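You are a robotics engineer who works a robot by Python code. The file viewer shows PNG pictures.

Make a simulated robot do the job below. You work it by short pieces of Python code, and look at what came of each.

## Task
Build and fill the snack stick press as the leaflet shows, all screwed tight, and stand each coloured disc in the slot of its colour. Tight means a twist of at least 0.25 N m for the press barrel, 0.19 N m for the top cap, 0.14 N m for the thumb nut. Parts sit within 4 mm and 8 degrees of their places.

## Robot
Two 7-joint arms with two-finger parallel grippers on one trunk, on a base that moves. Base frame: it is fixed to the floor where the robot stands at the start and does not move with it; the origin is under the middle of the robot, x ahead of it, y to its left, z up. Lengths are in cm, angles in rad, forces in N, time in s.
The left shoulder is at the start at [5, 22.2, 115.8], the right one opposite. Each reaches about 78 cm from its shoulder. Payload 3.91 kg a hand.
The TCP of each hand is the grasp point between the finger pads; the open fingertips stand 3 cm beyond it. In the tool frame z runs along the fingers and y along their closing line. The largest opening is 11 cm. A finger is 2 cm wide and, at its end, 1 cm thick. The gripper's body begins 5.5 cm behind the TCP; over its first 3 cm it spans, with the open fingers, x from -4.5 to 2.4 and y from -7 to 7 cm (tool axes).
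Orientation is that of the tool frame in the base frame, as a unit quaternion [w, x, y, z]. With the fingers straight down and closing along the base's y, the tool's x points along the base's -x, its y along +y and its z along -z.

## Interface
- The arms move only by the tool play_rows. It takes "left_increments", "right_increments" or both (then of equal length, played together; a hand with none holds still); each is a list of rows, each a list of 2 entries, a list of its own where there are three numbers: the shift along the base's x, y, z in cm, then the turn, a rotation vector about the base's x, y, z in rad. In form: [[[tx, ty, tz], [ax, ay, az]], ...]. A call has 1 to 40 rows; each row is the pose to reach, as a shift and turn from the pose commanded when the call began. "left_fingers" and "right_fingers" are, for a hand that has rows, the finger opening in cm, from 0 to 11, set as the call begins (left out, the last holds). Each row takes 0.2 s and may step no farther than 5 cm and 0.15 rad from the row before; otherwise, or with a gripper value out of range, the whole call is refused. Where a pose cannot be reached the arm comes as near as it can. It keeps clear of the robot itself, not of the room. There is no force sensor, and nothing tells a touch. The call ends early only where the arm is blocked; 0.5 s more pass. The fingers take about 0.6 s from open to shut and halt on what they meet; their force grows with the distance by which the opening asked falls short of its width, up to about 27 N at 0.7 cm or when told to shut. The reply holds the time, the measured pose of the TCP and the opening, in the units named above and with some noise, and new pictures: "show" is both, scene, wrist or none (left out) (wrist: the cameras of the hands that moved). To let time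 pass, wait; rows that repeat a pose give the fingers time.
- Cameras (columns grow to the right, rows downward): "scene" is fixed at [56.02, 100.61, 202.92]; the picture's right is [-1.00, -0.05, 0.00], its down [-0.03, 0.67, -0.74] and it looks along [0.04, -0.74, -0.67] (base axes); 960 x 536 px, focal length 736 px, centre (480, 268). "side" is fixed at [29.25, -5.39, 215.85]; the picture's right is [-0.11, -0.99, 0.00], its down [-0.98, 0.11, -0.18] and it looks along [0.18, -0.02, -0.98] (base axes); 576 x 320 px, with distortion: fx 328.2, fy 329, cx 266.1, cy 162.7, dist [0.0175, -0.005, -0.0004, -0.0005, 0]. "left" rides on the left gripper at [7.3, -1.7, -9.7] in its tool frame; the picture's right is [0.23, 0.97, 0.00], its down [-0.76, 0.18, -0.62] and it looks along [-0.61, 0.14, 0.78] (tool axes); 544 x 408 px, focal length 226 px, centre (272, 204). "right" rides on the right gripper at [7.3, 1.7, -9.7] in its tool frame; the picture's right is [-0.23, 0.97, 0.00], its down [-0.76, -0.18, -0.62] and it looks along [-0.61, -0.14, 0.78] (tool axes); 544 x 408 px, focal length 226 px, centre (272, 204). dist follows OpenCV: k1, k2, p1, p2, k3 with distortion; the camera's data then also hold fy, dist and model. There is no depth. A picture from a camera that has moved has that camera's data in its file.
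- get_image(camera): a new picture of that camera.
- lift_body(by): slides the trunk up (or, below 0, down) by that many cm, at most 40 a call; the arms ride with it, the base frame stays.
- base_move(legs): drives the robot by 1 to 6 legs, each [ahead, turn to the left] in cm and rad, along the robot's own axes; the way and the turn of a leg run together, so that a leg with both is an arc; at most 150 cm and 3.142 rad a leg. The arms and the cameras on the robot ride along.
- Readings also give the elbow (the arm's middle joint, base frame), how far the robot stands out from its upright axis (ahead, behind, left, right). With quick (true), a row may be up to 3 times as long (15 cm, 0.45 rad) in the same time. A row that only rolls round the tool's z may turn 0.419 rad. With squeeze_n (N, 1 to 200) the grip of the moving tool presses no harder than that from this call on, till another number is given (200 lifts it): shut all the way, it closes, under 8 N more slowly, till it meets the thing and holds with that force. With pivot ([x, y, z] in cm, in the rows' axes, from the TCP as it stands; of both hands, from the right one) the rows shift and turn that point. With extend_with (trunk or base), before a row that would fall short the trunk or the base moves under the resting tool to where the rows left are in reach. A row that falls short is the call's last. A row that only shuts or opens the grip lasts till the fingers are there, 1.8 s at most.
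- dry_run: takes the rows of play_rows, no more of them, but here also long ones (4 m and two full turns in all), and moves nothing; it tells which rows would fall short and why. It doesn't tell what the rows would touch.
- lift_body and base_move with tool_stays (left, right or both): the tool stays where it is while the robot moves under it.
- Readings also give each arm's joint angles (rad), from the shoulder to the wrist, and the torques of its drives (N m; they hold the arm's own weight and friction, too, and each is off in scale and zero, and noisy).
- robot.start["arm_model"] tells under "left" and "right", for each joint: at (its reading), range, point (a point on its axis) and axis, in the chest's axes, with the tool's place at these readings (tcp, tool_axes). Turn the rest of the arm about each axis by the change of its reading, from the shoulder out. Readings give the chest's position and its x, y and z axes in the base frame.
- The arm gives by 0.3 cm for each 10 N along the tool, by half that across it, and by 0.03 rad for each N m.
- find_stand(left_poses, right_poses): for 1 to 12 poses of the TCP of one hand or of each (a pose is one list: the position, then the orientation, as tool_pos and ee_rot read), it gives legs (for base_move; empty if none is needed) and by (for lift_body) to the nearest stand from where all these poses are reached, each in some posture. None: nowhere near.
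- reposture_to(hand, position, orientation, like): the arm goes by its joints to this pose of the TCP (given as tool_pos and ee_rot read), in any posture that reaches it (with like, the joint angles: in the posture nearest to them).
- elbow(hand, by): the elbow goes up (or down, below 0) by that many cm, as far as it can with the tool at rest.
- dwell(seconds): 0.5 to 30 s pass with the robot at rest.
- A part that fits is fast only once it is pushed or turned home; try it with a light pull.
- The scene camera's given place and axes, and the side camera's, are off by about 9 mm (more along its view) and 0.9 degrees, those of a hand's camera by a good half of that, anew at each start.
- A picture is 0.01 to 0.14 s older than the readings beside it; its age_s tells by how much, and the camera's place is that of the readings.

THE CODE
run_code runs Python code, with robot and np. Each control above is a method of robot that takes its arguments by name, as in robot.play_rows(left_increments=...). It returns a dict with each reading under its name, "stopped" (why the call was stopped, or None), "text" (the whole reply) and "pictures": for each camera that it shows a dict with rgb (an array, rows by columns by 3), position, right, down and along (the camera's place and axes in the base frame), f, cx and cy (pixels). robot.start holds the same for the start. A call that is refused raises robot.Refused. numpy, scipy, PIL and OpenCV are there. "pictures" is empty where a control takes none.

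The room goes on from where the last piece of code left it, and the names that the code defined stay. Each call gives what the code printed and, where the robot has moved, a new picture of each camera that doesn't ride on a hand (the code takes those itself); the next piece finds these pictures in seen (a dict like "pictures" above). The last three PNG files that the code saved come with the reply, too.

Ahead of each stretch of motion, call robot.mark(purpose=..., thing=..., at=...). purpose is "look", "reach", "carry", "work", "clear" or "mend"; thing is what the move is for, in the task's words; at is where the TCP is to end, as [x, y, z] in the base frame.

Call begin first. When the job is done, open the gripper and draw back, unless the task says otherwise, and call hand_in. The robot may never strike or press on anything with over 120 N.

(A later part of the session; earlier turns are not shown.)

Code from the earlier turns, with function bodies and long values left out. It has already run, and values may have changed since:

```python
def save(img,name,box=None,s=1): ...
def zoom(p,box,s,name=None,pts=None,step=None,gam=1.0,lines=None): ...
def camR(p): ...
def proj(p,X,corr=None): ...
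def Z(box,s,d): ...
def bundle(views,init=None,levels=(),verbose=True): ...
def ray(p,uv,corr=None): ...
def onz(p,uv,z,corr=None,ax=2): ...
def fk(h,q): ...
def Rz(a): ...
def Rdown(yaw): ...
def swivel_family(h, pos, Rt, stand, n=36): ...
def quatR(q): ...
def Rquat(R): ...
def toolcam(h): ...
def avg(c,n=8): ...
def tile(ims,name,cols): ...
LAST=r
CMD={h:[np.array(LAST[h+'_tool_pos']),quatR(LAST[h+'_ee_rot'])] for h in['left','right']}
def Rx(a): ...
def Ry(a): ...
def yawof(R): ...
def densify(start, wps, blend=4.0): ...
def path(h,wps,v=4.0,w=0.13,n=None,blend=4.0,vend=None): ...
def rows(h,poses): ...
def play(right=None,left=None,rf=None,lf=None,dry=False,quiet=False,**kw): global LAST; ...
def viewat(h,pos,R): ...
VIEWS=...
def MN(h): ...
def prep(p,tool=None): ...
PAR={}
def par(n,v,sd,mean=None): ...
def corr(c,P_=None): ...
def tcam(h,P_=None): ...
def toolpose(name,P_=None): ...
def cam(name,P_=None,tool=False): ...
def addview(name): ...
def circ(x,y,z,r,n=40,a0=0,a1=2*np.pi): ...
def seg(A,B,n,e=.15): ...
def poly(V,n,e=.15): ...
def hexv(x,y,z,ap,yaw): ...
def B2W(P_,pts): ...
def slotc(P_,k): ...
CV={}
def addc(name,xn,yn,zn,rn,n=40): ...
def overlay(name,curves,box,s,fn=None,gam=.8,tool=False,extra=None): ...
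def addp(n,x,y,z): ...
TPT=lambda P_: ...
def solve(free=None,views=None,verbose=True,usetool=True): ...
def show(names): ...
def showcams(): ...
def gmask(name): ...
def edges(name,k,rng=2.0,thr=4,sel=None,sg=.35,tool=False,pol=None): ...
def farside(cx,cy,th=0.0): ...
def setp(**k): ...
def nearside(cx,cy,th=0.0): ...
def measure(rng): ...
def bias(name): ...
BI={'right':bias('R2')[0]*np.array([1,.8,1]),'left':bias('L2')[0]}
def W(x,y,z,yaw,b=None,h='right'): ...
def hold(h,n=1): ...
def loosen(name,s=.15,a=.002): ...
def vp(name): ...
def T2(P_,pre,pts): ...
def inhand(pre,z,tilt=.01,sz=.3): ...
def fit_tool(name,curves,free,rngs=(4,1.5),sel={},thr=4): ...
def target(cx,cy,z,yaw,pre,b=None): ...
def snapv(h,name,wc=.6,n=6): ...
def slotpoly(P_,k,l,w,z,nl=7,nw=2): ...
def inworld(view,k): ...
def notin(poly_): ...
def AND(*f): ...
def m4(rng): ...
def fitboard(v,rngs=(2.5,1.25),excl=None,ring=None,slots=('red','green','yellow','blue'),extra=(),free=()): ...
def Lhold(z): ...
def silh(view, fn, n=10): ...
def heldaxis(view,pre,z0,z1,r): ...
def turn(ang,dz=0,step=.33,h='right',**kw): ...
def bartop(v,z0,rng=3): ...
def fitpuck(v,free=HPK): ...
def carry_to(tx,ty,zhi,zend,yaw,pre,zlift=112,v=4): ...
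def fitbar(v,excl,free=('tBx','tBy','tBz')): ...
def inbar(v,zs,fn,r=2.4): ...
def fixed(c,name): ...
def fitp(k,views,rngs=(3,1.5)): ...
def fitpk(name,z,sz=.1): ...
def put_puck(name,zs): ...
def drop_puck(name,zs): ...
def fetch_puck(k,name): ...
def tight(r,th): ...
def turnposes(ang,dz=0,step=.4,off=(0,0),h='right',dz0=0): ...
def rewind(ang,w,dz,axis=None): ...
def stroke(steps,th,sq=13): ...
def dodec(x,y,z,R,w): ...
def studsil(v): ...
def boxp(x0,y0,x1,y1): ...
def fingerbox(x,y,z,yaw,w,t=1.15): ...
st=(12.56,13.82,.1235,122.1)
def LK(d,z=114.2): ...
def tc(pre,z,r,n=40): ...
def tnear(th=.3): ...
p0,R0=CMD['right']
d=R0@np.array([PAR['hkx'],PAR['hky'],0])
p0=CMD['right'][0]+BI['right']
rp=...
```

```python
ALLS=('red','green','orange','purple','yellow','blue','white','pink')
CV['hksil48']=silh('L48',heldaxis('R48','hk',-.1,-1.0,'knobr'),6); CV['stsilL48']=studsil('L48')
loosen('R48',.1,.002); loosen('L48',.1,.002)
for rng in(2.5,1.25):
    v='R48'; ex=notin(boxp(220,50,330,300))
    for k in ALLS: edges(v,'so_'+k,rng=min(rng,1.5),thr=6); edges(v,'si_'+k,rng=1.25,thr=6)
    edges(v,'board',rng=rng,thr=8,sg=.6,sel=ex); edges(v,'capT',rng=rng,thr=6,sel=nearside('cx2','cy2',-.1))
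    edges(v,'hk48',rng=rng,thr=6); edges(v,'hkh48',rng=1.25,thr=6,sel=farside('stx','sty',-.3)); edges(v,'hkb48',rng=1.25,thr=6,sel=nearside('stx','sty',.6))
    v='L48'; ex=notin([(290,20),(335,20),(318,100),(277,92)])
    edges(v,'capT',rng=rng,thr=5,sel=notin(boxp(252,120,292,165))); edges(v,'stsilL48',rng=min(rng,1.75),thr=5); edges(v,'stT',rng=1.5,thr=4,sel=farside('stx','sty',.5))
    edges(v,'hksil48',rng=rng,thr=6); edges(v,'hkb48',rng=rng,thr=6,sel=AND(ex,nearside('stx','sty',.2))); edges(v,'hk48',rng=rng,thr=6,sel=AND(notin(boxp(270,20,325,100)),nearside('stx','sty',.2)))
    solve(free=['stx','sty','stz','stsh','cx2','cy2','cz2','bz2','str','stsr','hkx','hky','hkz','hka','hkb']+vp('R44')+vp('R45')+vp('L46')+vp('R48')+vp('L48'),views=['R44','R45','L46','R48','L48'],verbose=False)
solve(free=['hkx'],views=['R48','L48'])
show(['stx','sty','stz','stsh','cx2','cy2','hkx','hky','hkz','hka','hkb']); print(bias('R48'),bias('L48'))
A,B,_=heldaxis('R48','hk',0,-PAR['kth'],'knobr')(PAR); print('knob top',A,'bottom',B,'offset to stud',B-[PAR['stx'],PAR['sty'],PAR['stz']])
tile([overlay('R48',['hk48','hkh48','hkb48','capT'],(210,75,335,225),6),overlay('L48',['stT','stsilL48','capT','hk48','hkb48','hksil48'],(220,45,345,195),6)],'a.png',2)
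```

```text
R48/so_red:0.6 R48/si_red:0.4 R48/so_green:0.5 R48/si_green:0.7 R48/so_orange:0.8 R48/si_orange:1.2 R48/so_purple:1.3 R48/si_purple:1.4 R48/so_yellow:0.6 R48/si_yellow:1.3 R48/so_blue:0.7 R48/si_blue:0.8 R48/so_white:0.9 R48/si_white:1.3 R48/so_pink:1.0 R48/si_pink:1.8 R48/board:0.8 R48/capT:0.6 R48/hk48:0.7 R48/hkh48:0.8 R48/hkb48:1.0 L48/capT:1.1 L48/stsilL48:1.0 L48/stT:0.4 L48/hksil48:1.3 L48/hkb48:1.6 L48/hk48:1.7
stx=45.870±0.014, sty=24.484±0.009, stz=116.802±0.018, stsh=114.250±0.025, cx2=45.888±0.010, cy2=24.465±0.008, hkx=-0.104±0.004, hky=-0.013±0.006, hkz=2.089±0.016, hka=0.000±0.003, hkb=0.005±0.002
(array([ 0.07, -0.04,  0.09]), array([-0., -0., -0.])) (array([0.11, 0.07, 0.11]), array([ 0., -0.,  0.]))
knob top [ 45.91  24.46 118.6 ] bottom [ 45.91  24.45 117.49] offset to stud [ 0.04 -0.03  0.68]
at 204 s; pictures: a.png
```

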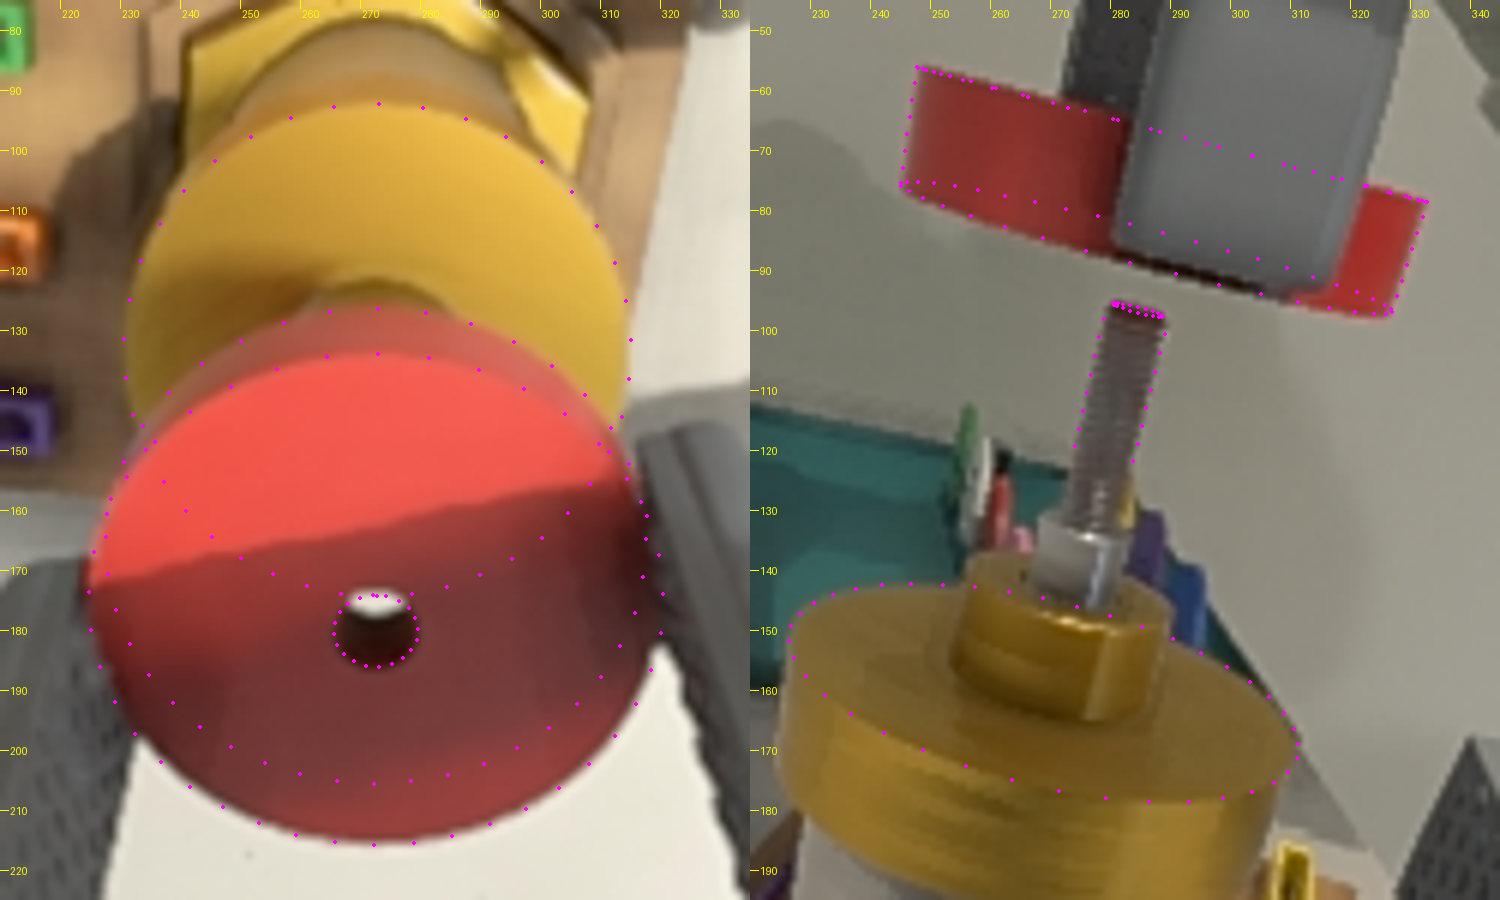

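```python
p0,R0=CMD['right']; p0=p0.copy(); d=np.array([-.04,.03,0])
r=play(right=[(p0+d+[0,0,-.35],R0),(p0+d+[0,0,-.75],R0),(p0+d+[0,0,-1.15],R0)])
snapv('left','L49',n=4); snapv('right','R49',n=4)
tile([zoom(VIEWS['R49'],(210,75,335,225),5),zoom(VIEWS['L49'],(220,45,345,195),5)],'a.png',2)
```

```text
r t205.2 n 3 cmd [ 45.7   24.55 119.45] yaw -0.000 err [ 0.08 -0.14  0.07] mrad [-6.  0. -4.] w 5.57
   q [2.033, 0.059, -1.522, 1.573, -1.107, 1.642, -1.471] tau [11.37, 3.29, 5.4, -2.09, -0.14, -0.09, -0.04] elb [46.61, -3.82, 135.47] chestz 122.23
at 205 s; pictures: scene, side, a.png
```

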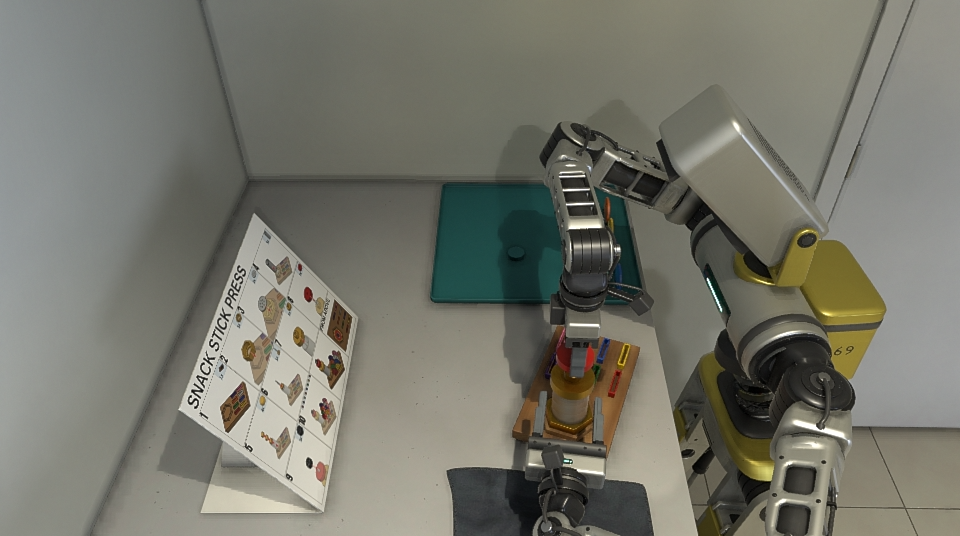

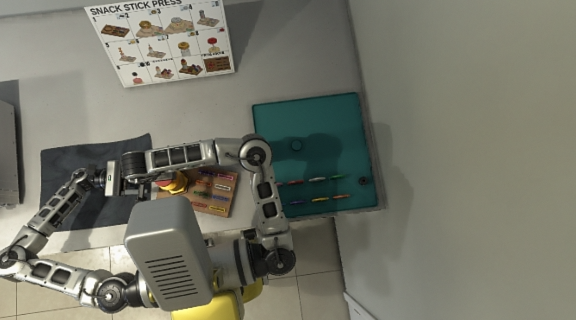

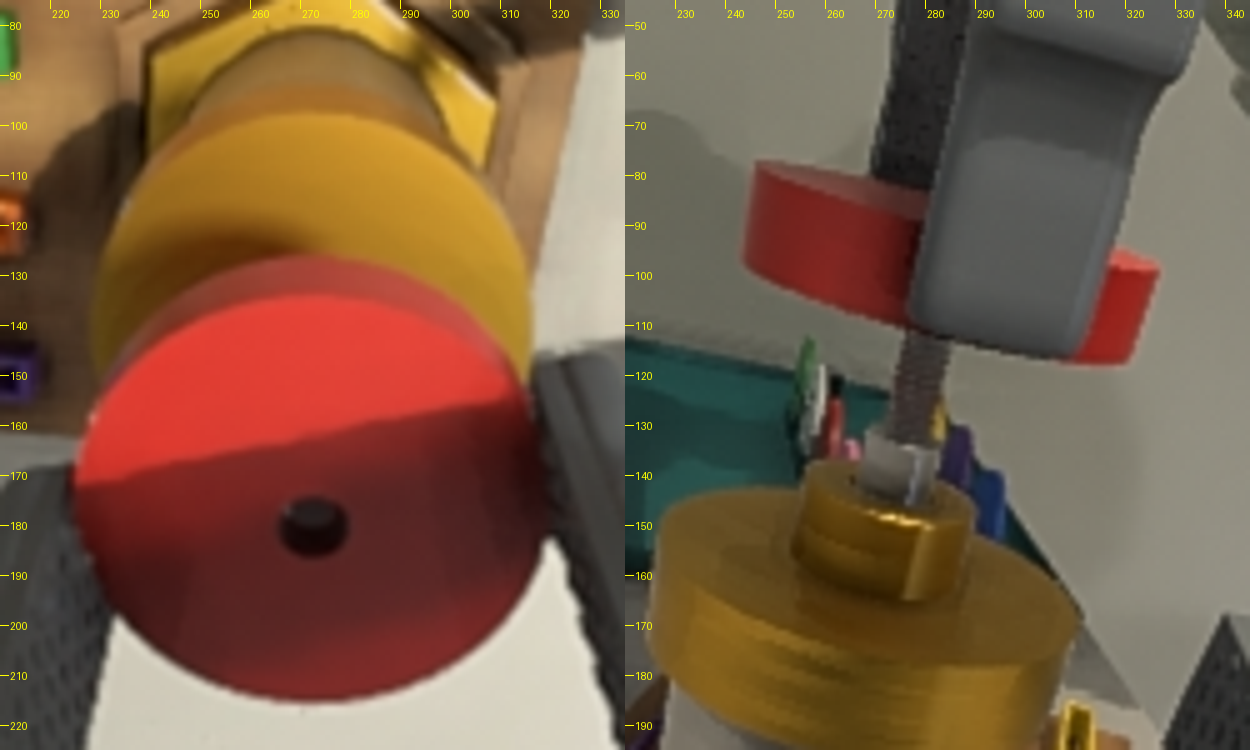

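```python
p0,R0=CMD['right']; p0=p0.copy()
r=play(right=[(p0+[0,0,-z],R0) for z in(.6,1.3,1.85,2.1,2.27)])
snapv('left','L50',n=4); snapv('right','R50',n=4)
fit_tool('R50',['hk','hkh','hkb'],['hkx','hky','hkz','hka','hkb'],rngs=(3,1.5),sel={'hkb':tnear(.6)})
tile([zoom(VIEWS['R50'],(210,75,335,225),5),zoom(VIEWS['L50'],(220,45,345,195),5)],'a.png',2)
```

```text
r t206.4 n 5 cmd [ 45.7   24.55 117.18] yaw -0.000 err [0.04 0.08 0.28] mrad [-2. -2. -4.] w 5.57
   q [2.002, 0.063, -1.545, 1.609, -1.14, 1.606, -1.456] tau [8.72, 1.8, 3.68, -1.14, -0.18, -0.25, 0.05] elb [46.81, -4.25, 134.6] chestz 122.24
n 57 rms 1.02
hkx=-0.092±0.011, hky=-0.018±0.007, hkz=2.059±0.022, hka=-0.002±0.003, hkb=0.008±0.003
at 206 s; pictures: scene, side, a.png
```

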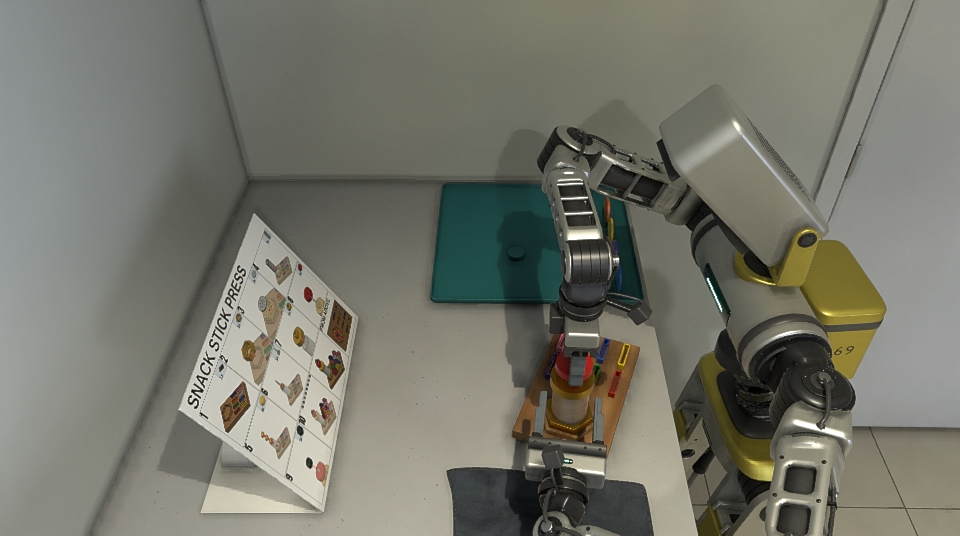

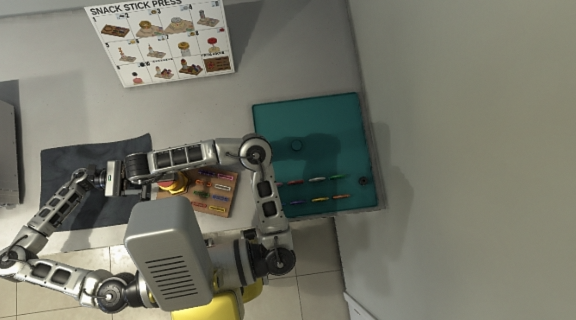

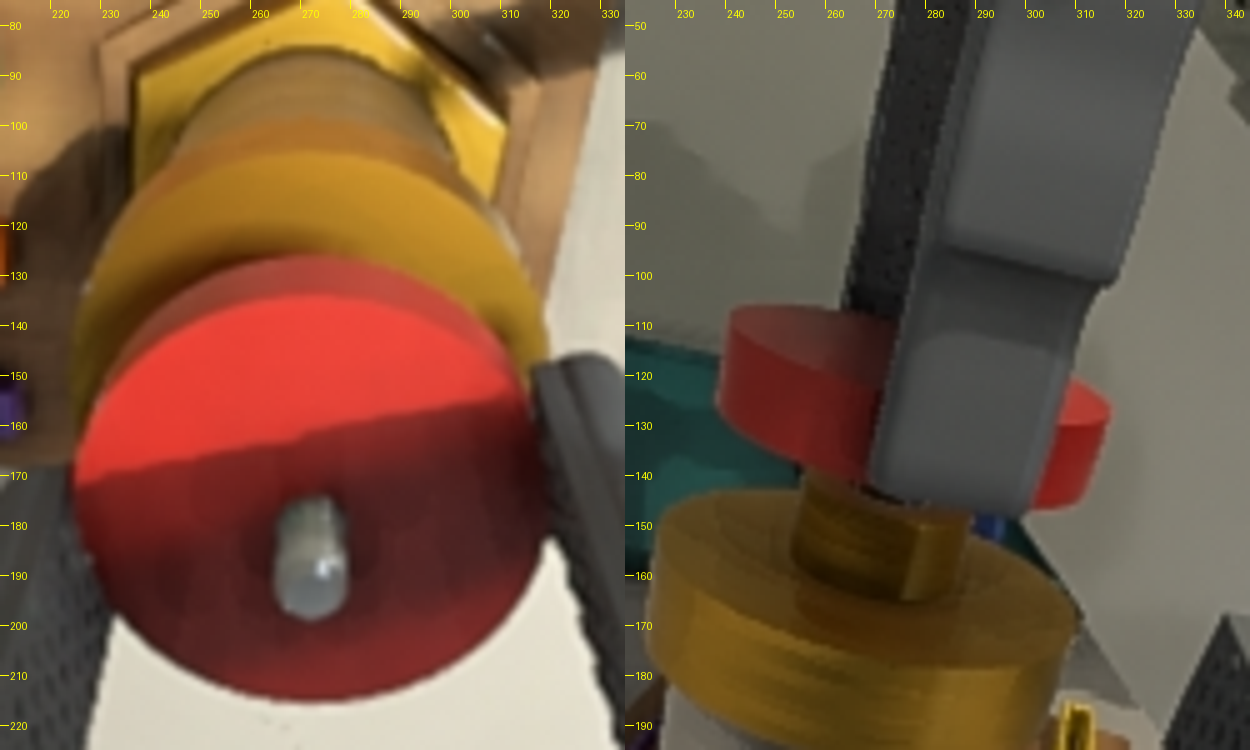

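```python
NY=-1.309
fb=fingerbox(39.61,-41.45,102.6,NY,4.4)
body=np.array([[x,y,-5.5] for x,y in[(-2.4,-7),(-2.4,7),(2.4,7),(2.4,-7),(-4.5,-7),(-4.5,7)]])@Rdown(NY).T+[39.61,-41.45,102.9]; print(body)
ims=[overlay('R32',['nutb'],(0,90,200,260),4,extra=fb,gam=.6),overlay('R23',['nutb'],(20,170,220,300),4,extra=fb,gam=.7)]
tile(ims,'a.png',2)
ln=[proj(cam('S3'),np.array([[x,y,99.35] for x in(25,75)])) for y in(-46,-47,-48,-49)]
zoom(VIEWS['S3'],(540,150,660,220),8,'b.png',lines=[[l[0]*.0+l[0],l[0]+(l[1]-l[0])*.2] for l in ln],gam=.8)
BI['left']=np.array([.10,.07,.10]); AX=np.array([45.88,24.48])
rp=path('right',[W(45.8,24.5,122.6,0,2.5),W(44,-10,120,-.7,12),W(39.61,-41.45,113,NY,5),W(39.61,-41.45,102.9,NY)],v=4)
lp=hold('left',6)+path('left',[LK(2.0,114.05)],v=1.2)
print(len(rp),len(lp),play(right=rp,left=lp,dry=True))
for s in swivel_family('right',rp[-1][0],rp[-1][1],st)[:6]: print(s[0],np.round(s[1],2),np.round(s[2]),round(s[3],2),s[4],round(s[5],2))
for p,R in rp: print(np.round(p,1),round(yawof(R),2))
```

```text
[[ 33.47 -45.58 108.4 ]
 [ 46.99 -41.96 108.4 ]
 [ 45.75 -37.32 108.4 ]
 [ 32.23 -40.94 108.4 ]
 [ 34.01 -47.61 108.4 ]
 [ 47.54 -43.98 108.4 ]]
23 14 right hand would fall short: row 14, 15, 16, 17, 18, 19, 20, 21, 22, 23 (row 14: joint 1, 6 at its end (1 is at the shoulder); short by 2.8 cm and 0.052 rad; another posture of the arm reaches the last pose; with extend_with the robot looks for a place from which the rows are in reach)
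-30 [ 2.37  2.15 -1.94  1.83 -1.91  1.98 -2.02] [ 14. -35. 111.] 0.03 6 0.0
-15 [ 1.99  2.09 -1.78  1.83 -1.73  1.78 -1.97] [ 12. -36. 116.] 0.23 6 0.02
0 [ 1.58  2.07 -1.58  1.83 -1.58  1.57 -1.95] [ 11. -36. 122.] 0.44 6 0.01
15 [ 1.16  2.09 -1.38  1.83 -1.42  1.36 -1.97] [ 12. -36. 128.] 0.48 2 0.01
30 [ 0.78  2.15 -1.22  1.83 -1.24  1.15 -2.02] [ 14. -35. 133.] 0.42 2 0.01
45 [ 0.45  2.23 -1.11  1.83 -1.04  0.96 -2.12] [ 17. -33. 138.] 0.34 2 0.02
[ 45.7  24.5 118.1] -0.0
[ 45.7  24.5 120.9] -0.0
[ 45.6  21.4 122.4] -0.06
[ 45.4  17.6 122.1] -0.14
[ 45.2  13.8 121.8] -0.22
[ 45.   10.  121.5] -0.3
[ 44.8   6.1 121.2] -0.37
[ 44.6   2.3 120.9] -0.45
[ 44.4  -1.5 120.6] -0.53
[ 44.1  -5.3 120.2] -0.61
[ 43.8  -9.1 119.7] -0.68
[ 43.4 -12.9 119.1] -0.76
[ 43.  -16.6 118.4] -0.83
[ 42.5 -20.3 117.7] -0.9
[ 42.  -24.  116.9] -0.97
[ 41.5 -27.7 116. ] -1.04
[ 40.9 -31.5 115.2] -1.12
[ 40.4 -35.2 114.4] -1.19
[ 39.9 -38.8 113.3] -1.26
[ 39.6 -41.1 110.3] -1.31
[ 39.6 -41.4 106.6] -1.31
[ 39.6 -41.4 103.8] -1.31
[ 39.6 -41.4 102.9] -1.31
at 206 s; pictures: scene, side, a.png, b.png
```

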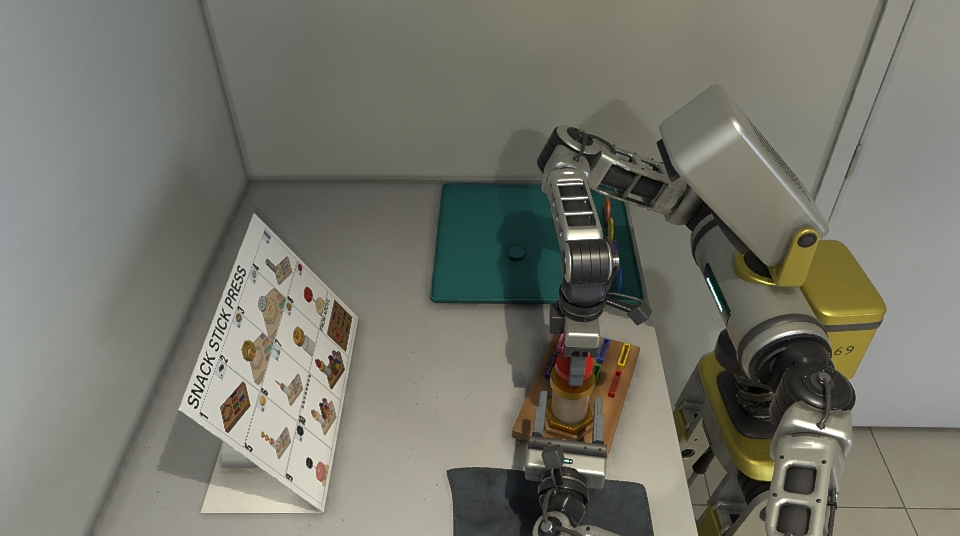

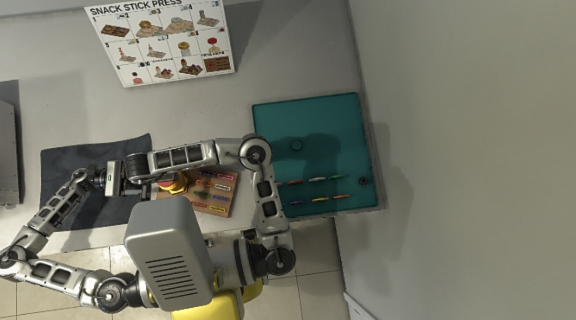

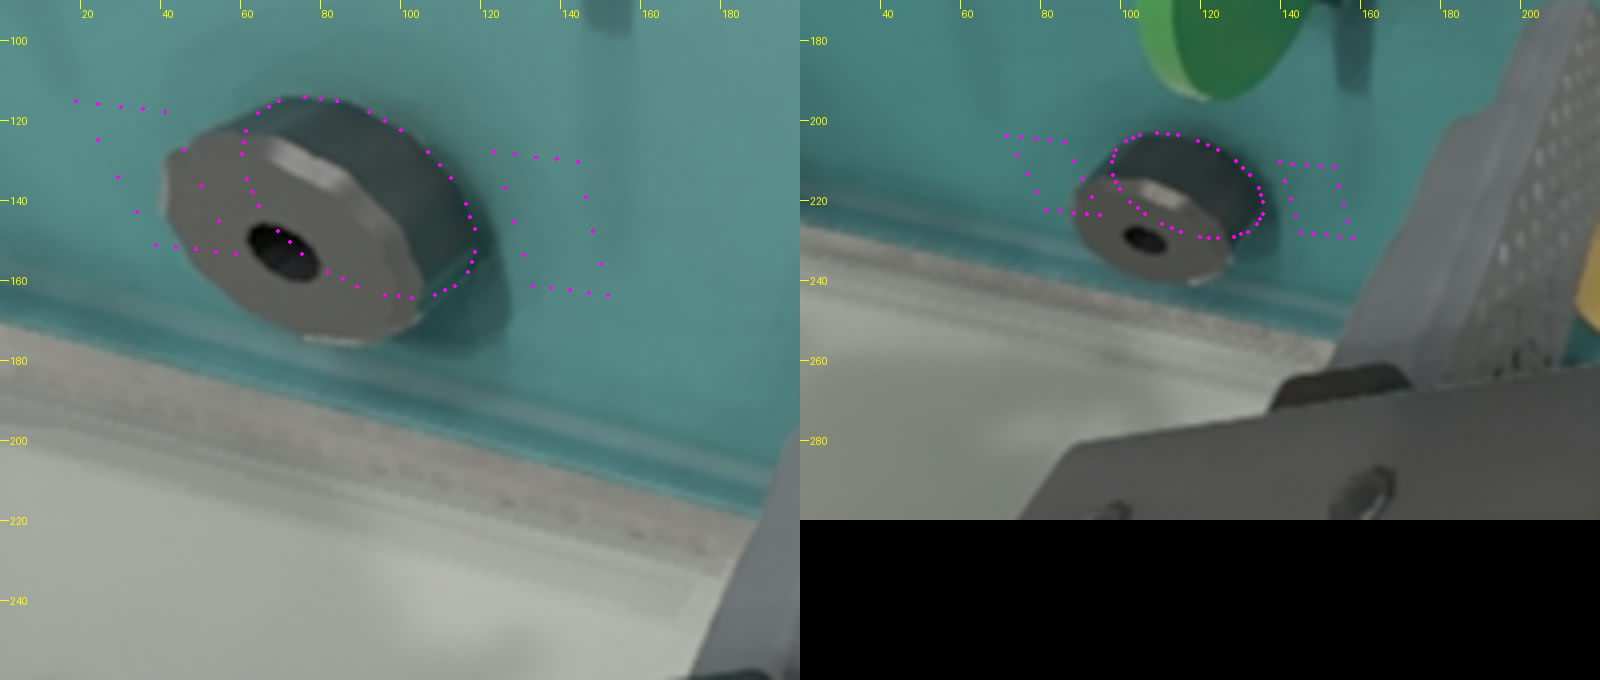

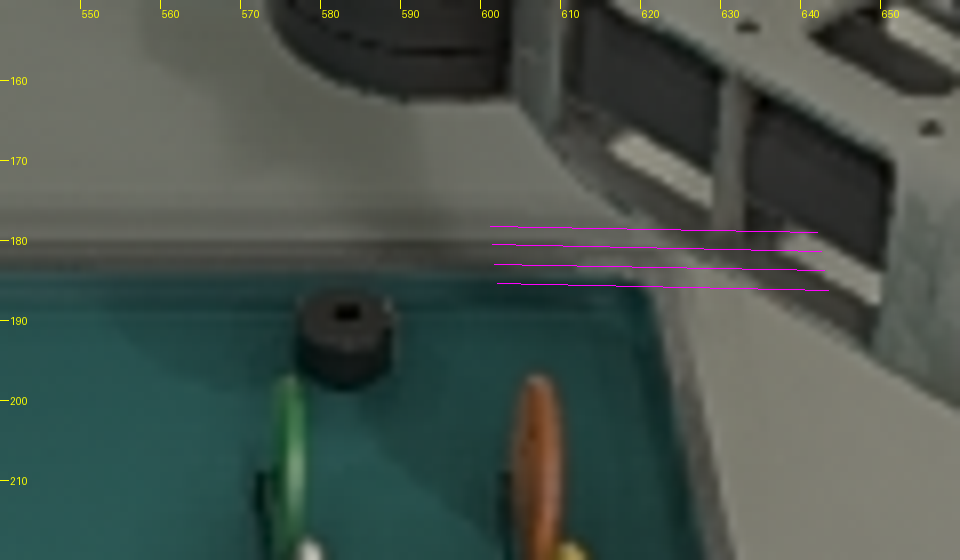

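```python
print(onz(cam('R32'),np.array([[2,183.],[90,209],[178,233.5]]),99.35), onz(cam('R23'),np.array([[22,236.],[140,263]]),99.35))
for wps in ([W(45.8,24.5,122.6,0,2.5),W(53,-8,115,-.6,12),W(48,-35,111,-1.1,8),W(39.61,-41.45,109.5,NY,3.5),W(39.61,-41.45,102.9,NY)],):
    rp=path('right',wps,v=4)
    print(len(rp),len(lp),play(right=rp,left=lp,dry=True))
for p,R in rp: print(np.round(p,1),round(yawof(R),2), np.round((np.array([[x,y,-5.5] for x,y in[(-4.5,-7),(-4.5,7)]])@R.T+p)[:,1].min(),1))
```

```text
[[ 33.56 -47.27  99.35]
 [ 38.98 -47.55  99.35]
 [ 45.47 -47.7   99.35]] [[ 30.94 -47.87  99.35]
 [ 41.7  -47.95  99.35]]
23 14 every row is in reach
[ 45.7  24.5 118.1] -0.0 17.5
[ 45.7  24.4 121. ] -0.0 17.4
[ 46.5  21.2 121.8] -0.06 14.0
[ 47.3  17.5 121. ] -0.13 10.0
[ 48.1  13.8 120.1] -0.2 6.1
[ 48.9  10.1 119.2] -0.27 2.2
[ 49.8   6.4 118.4] -0.33 -1.7
[ 50.6   2.7 117.5] -0.4 -5.5
[ 51.2  -1.  116.7] -0.47 -9.3
[ 51.6  -4.8 115.9] -0.54 -13.1
[ 51.8  -8.6 115.1] -0.61 -16.9
[ 51.7 -12.4 114.4] -0.68 -20.7
[ 51.3 -16.3 113.8] -0.75 -24.5
[ 50.7 -20.1 113.2] -0.82 -28.1
[ 50.  -23.9 112.6] -0.89 -31.7
[ 49.3 -27.6 112.1] -0.96 -35.3
[ 48.3 -31.3 111.5] -1.04 -38.8
[ 46.7 -34.8 110.9] -1.12 -41.9
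[ 44.3 -37.8 110.3] -1.19 -44.6
[ 41.2 -40.1 109.7] -1.27 -46.5
[ 39.6 -41.4 106.7] -1.31 -47.6
[ 39.6 -41.4 103.8] -1.31 -47.6
[ 39.6 -41.4 102.9] -1.31 -47.6
at 206 s; pictures: scene, side
```

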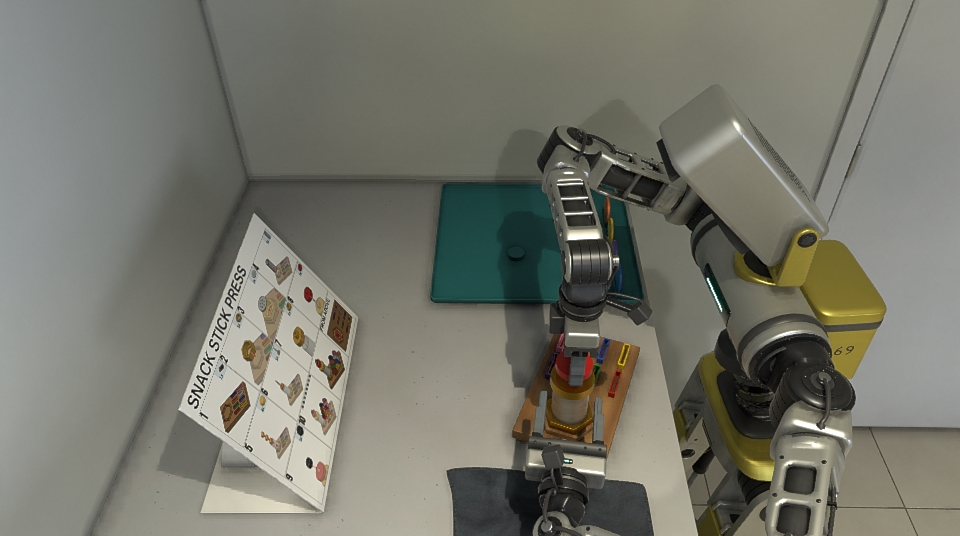

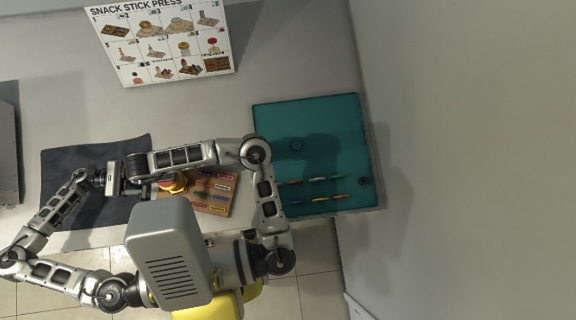

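```python
robot.mark(purpose="clear",thing="red knob",at=[45.8,24.5,122.6])
play(right=hold('right'),rf=6.4,quiet=True); print(LAST['right_gripper_width'])
robot.mark(purpose="reach",thing="thumb nut",at=[39.6,-41.45,102.9])
r=play(right=rp,left=lp)
snapv('right','R51'); snapv('left','L51')
overlay('R51',['nhole','nutb','nutc'],(150,60,400,280),4,'a.png',gam=.6)
par('kx2',45.87,.06);par('ky2',24.49,.06);par('kz2',115.37,.1)
CV['knT']=lambda P_: circ(P_['kx2'],P_['ky2'],P_['kz2'],P_['knobr'],40)
CV['knB']=lambda P_: circ(P_['kx2'],P_['ky2'],P_['kz2']-P_['kth'],P_['knobr'],40)
overlay('L51',['stT','capT','knT','knB'],(130,60,420,290),4,'b.png')
```

```text
6.38
r t211.9 n 23 cmd [ 39.55 -41.43 102.9 ] yaw -1.309 err [-0.04 -0.12  0.03] mrad [-2. -3.  2.] w 6.38
   q [1.644, 2.077, -1.62, 1.834, -1.604, 1.59, -1.953] tau [-0.47, -0.66, 5.46, 0.01, -0.17, -0.13, 0.0] elb [11.25, -35.86, 121.33] chestz 122.29
l t211.9 n 23 cmd [ 45.98  26.39 113.71] yaw 1.471 err [0.1  0.1  0.14] mrad [-2.  0.  4.] w 7.19
   q [1.58, 1.059, -1.958, 1.965, 0.274, 0.97, -2.101] tau [8.9, 0.5, 5.92, 1.98, 0.67, 0.55, -0.09] elb [27.91, 63.37, 121.53] chestz 122.29
at 212 s; pictures: scene, side, a.png, b.png
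```

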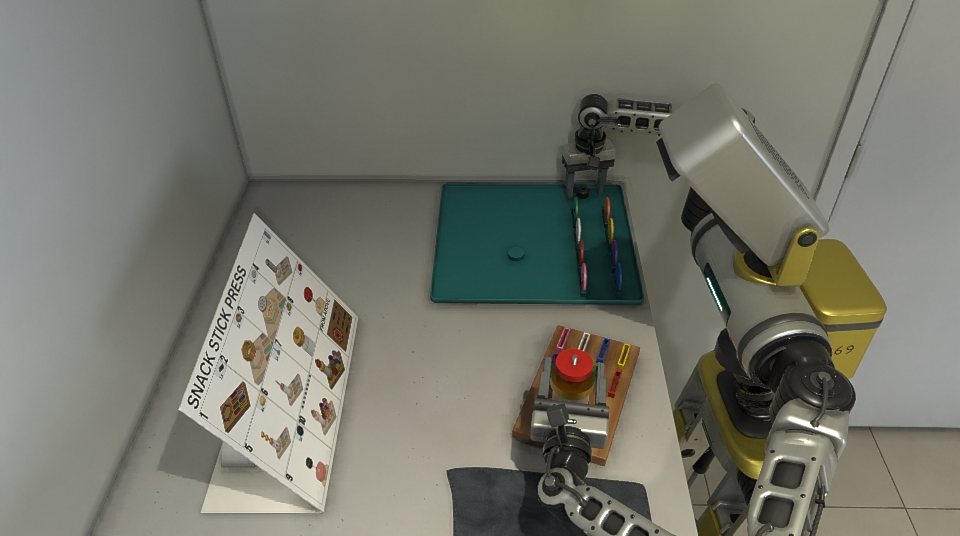

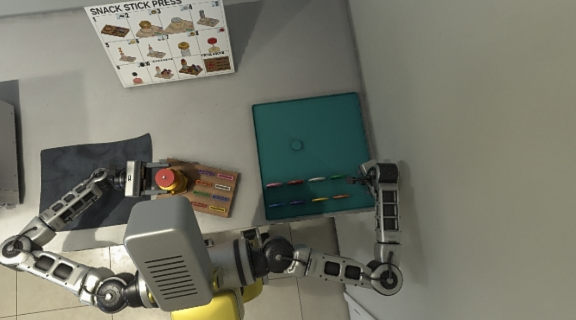

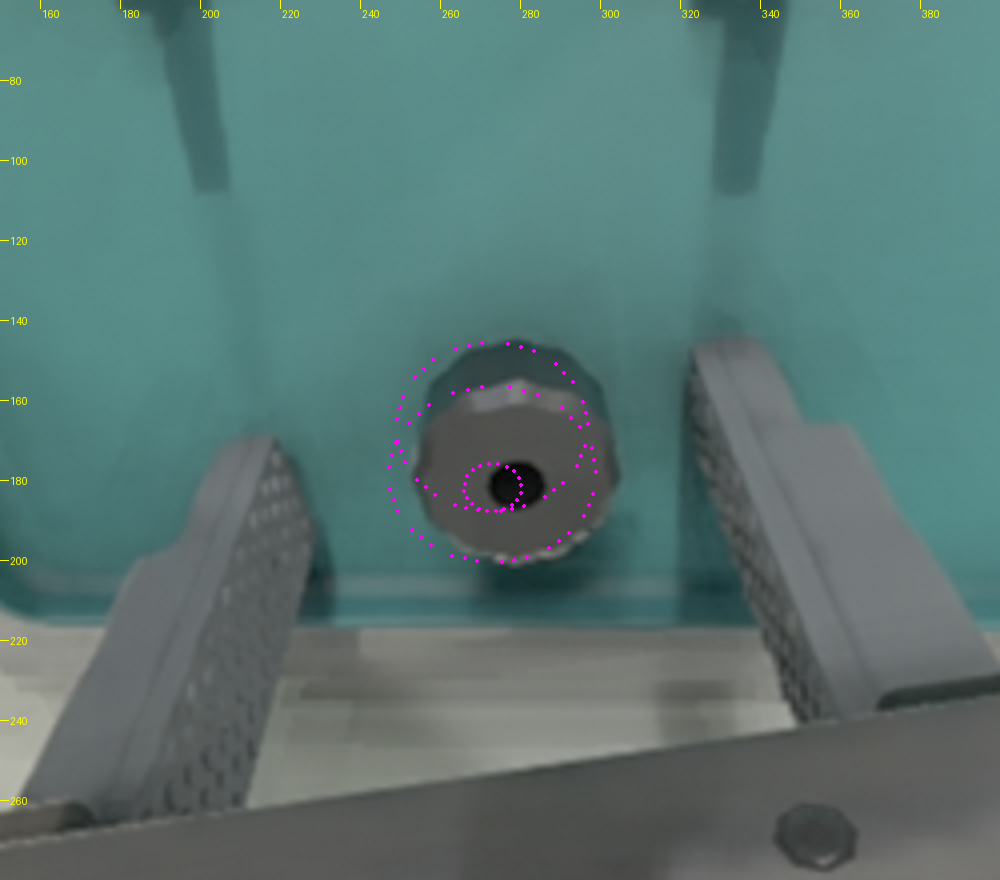

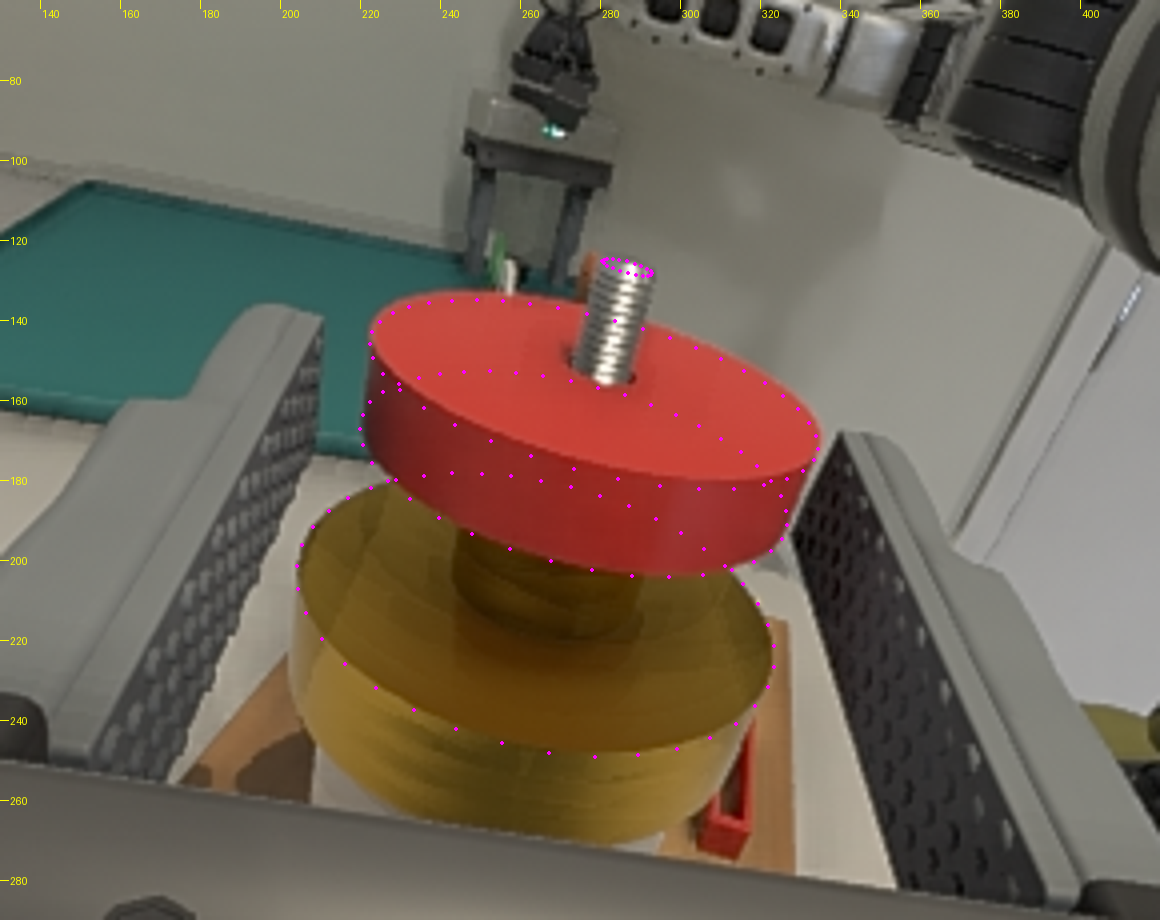

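```python
inhand('hn',1.7,tilt=.004); par('hny',.35,.3); par('hnw',NY*-1%(np.pi/6),.1); par('nh',1.65,.04); par('nch',.2,.04)
CV['hnh']=tc('hn',0,'nhr',20)
CV['hnb']=lambda P_: T2(P_,'hn',poly(dodec(0,0,-P_['nh'],P_['nutR'],P_['hnw']),3,.25))
CV['hnc']=lambda P_: T2(P_,'hn',poly(dodec(0,0,-P_['nch'],P_['nutR'],P_['hnw']),3,.25))
fit_tool('R51',['hnh','hnb','hnc'],['hnx','hny','hnz','hnw','nh','nch','nutR','nhr'],rngs=(2.5,1.25),sel={'hnb':tnear(.5)})
CV['stsilL51']=silh('L51',lambda P_:(np.array([P_['stx'],P_['sty'],115.6]),np.array([P_['stx'],P_['sty'],P_['stz']-.1]),P_['str']),6)
loosen('L51',.1,.002); par('kth',1.15,.05); PAR['kz2']=115.45
for rng in(2.5,1.25):
    v='L51'; edges(v,'knT',rng=rng,thr=6); edges(v,'knB',rng=rng,thr=6,sel=nearside('stx','sty',.3)); edges(v,'capT',rng=rng,thr=5,sel=nearside('stx','sty',-.4)); edges(v,'stsilL51',rng=1.5,thr=5); edges(v,'stT',rng=1.5,thr=4,sel=farside('stx','sty',.5))
    solve(free=['kx2','ky2','kz2','kth','stz']+vp(v),views=[v],verbose=rng<2)
show(['kx2','ky2','kz2','kth','stz']); print(bias('L51'))
t,Rt=toolpose('L51'); print('knob in left tool',Rt.T@(np.array([PAR['kx2'],PAR['ky2'],PAR['kz2']])-t))
tile([overlay('R51',['hnh','hnb','hnc'],(240,135,320,215),8,tool=True,gam=.6),overlay('L51',['stT','capT','knT','knB','stsilL51'],(200,110,345,255),5)],'a.png',2)
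```

```text
n 75 rms 0.65
hnx=-0.051±0.124, hny=0.400±0.022, hnz=1.718±0.198, hnw=0.287±0.021, nh=1.642±0.029, nch=0.198±0.014, nutR=1.594±0.028, nhr=0.427±0.009
L51/knT:0.5 L51/knB:0.8 L51/capT:0.5 L51/stsilL51:0.9 L51/stT:1.1
kx2=45.874±0.009, ky2=24.538±0.028, kz2=115.477±0.019, kth=1.199±0.009, stz=116.768±0.016
(array([0.09, 0.14, 0.08]), array([0., 0., 0.]))
knob in left tool [ 1.44 -0.    2.18]
at 212 s; pictures: a.png
```

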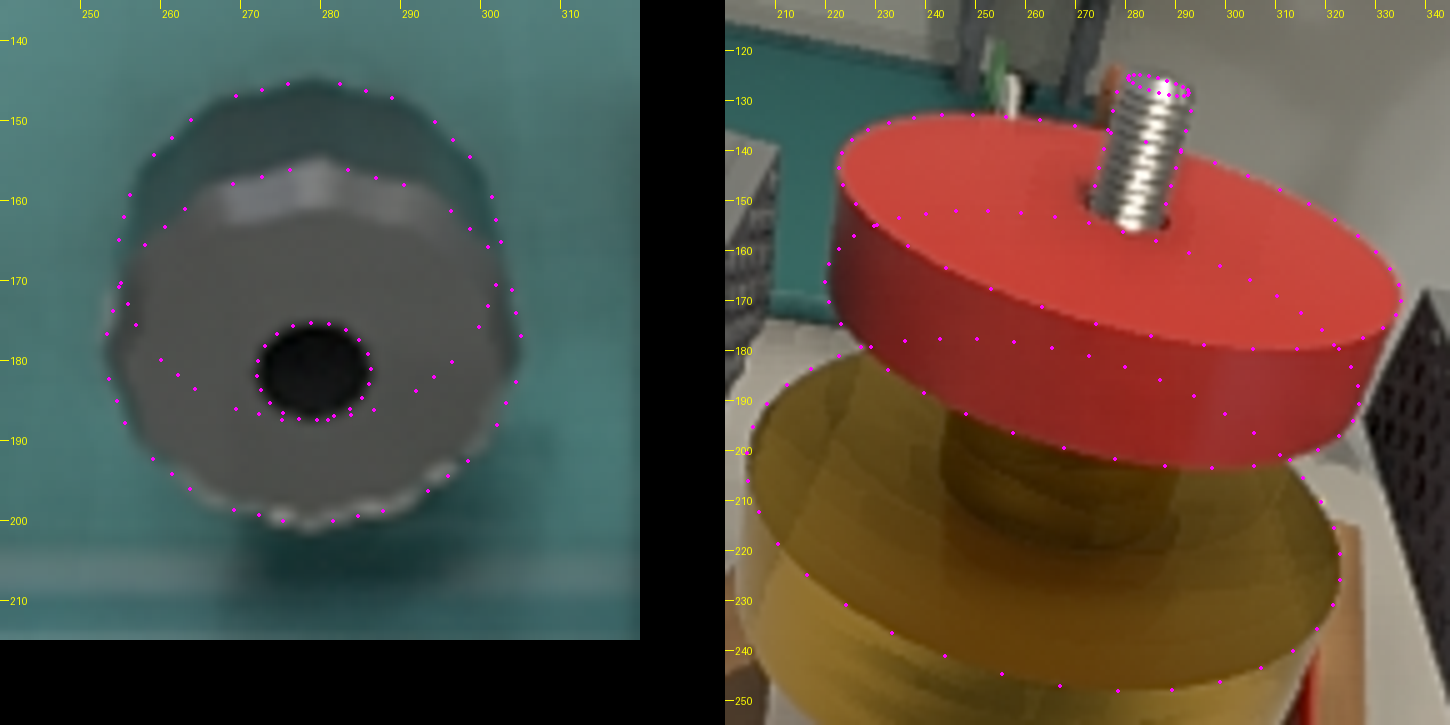

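```python
p0,R0=CMD['right']; d=R0@np.array([PAR['hnx'],PAR['hny'],0])
r=play(right=[(p0+d,R0)]*3,left=hold('left',3),rf=2.3,lf=5.3)
snapv('right','R52'); snapv('left','L52')
par('hnz',1.72,.1); PAR['hnx']=PAR['hny']=0; par('nutR',1.594,.006); par('nh',1.645,.015)
fit_tool('R52',['hnh','hnb','hnc'],['hnx','hny','hnz','hnw','nhr'],rngs=(2.5,1.25),sel={'hnb':tnear(.5)})
tile([overlay('R52',['hnh','hnb','hnc'],(232,135,312,215),8,tool=True,gam=.6),overlay('L52',['stT','capT','knT','knB'],(200,110,345,255),5)],'a.png',2)
```

```text
r t212.7 n 3 cmd [ 39.95 -41.38 102.9 ] yaw -1.309 err [-0.01 -0.11 -0.13] mrad [-2. -3.  2.] w 2.82
   q [1.642, 2.063, -1.62, 1.826, -1.602, 1.588, -1.948] tau [-0.19, -1.14, 6.25, -0.19, -0.04, 0.01, 0.03] elb [11.44, -35.91, 121.23] chestz 122.28
l t212.7 n 3 cmd [ 45.98  26.39 113.71] yaw 1.471 err [0.1  0.1  0.14] mrad [-0. -2.  4.] w 5.68
   q [1.58, 1.059, -1.958, 1.965, 0.274, 0.97, -2.101] tau [8.86, 0.12, 6.01, 1.7, 0.69, 0.52, -0.1] elb [27.91, 63.37, 121.53] chestz 122.28
n 53 rms 0.80
hnx=0.065±0.019, hny=-0.060±0.007, hnz=1.641±0.034, hnw=0.265±0.028, nhr=0.431±0.005
at 213 s; pictures: scene, side, a.png
```

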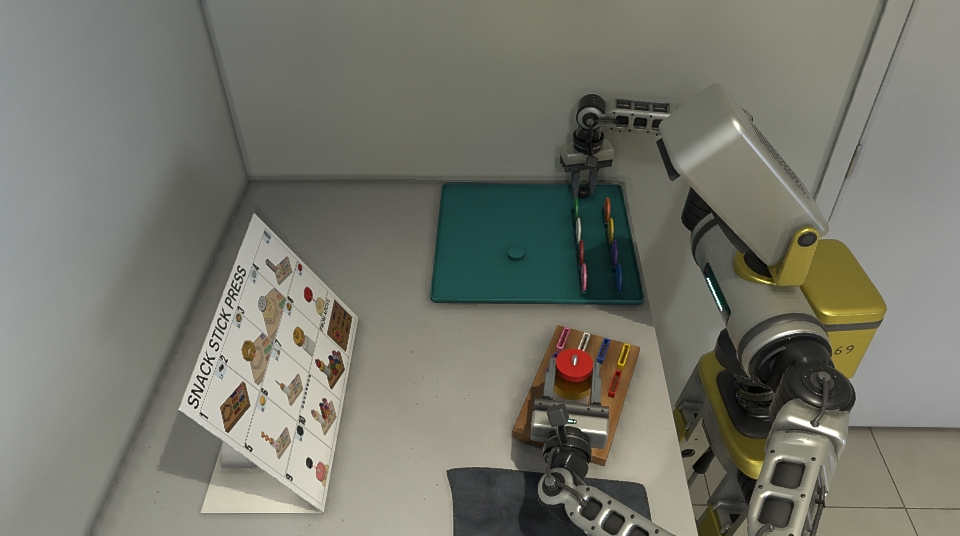

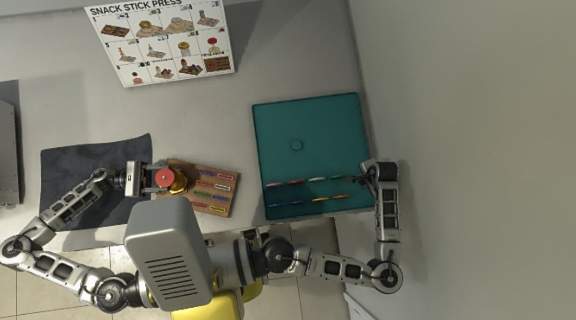

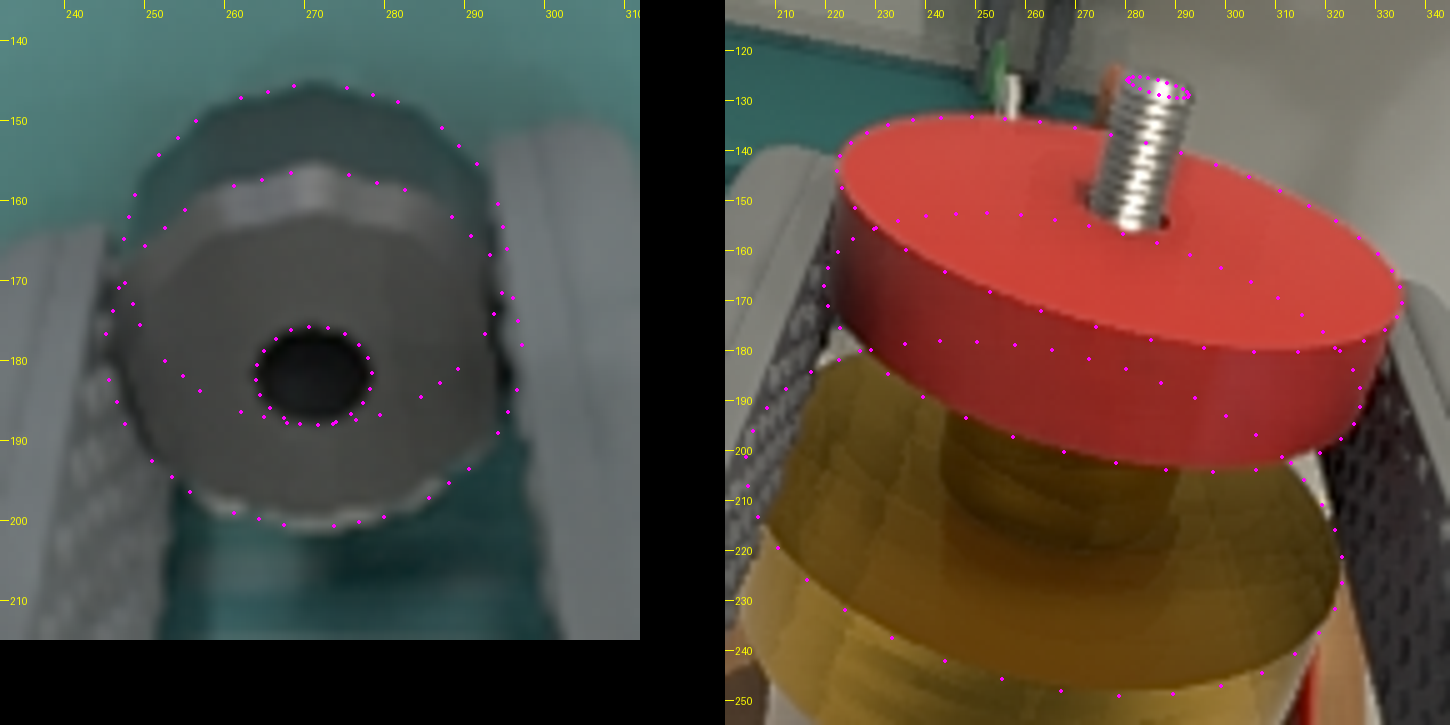

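```python
robot.mark(purpose="carry",thing="thumb nut",at=[45.87,24.5,119.6])
p0=CMD['right'][0]+BI['right']
rp=path('right',[W(p0[0],p0[1],110.5,NY,3),W(48,-33,112,-.95,7),W(53,-8,117,0.,12),W(47,17,123,1.05,5),target(45.87,24.52,122.8,1.35,'hn',1.5),target(45.87,24.52,120.7,1.35,'hn')],v=4.2,w=.14)
print(len(rp),play(right=rp,dry=True))
for p,R in rp: print(np.round(p,1),round(yawof(R),2), np.round((np.array([[x,y,-5.5] for x,y in[(-4.5,-7),(-4.5,7)]])@R.T+p)[:,1].min(),1))
```

```text
24 every row is in reach
[ 39.9 -41.4 103.9] -1.31 -47.5
[ 39.9 -41.4 106.9] -1.31 -47.5
[ 40.9 -40.4 110.4] -1.28 -46.7
[ 43.6 -37.6 111.2] -1.15 -44.6
[ 46.1 -34.5 111.7] -1.02 -41.9
[ 47.8 -31.2 112.4] -0.9 -39.0
[ 48.9 -27.9 113. ] -0.76 -36.1
[ 49.7 -24.4 113.7] -0.62 -32.7
[ 50.4 -20.8 114.4] -0.49 -29.1
[ 51.  -17.2 115.2] -0.35 -25.3
[ 51.5 -13.6 115.9] -0.21 -21.4
[ 51.7 -10.1 116.7] -0.08 -17.4
[ 51.6  -6.6 117.4] 0.06 -13.4
[ 51.4  -3.4 118.1] 0.19 -9.4
[ 50.9  -0.1 118.9] 0.33 -5.3
[ 50.3   3.1 119.7] 0.47 -1.1
[ 49.5   6.4 120.4] 0.6 3.2
[ 48.7   9.6 121.2] 0.74 7.5
[ 47.9  12.9 122. ] 0.88 11.8
[ 47.2  16.  122.6] 1.01 16.1
[ 46.6  19.5 122.9] 1.15 20.7
[ 46.   22.9 122.8] 1.28 25.3
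[ 45.8  24.6 121.7] 1.35 27.5
[ 45.8  24.6 120.7] 1.35 27.5
at 213 s; pictures: scene, side
```

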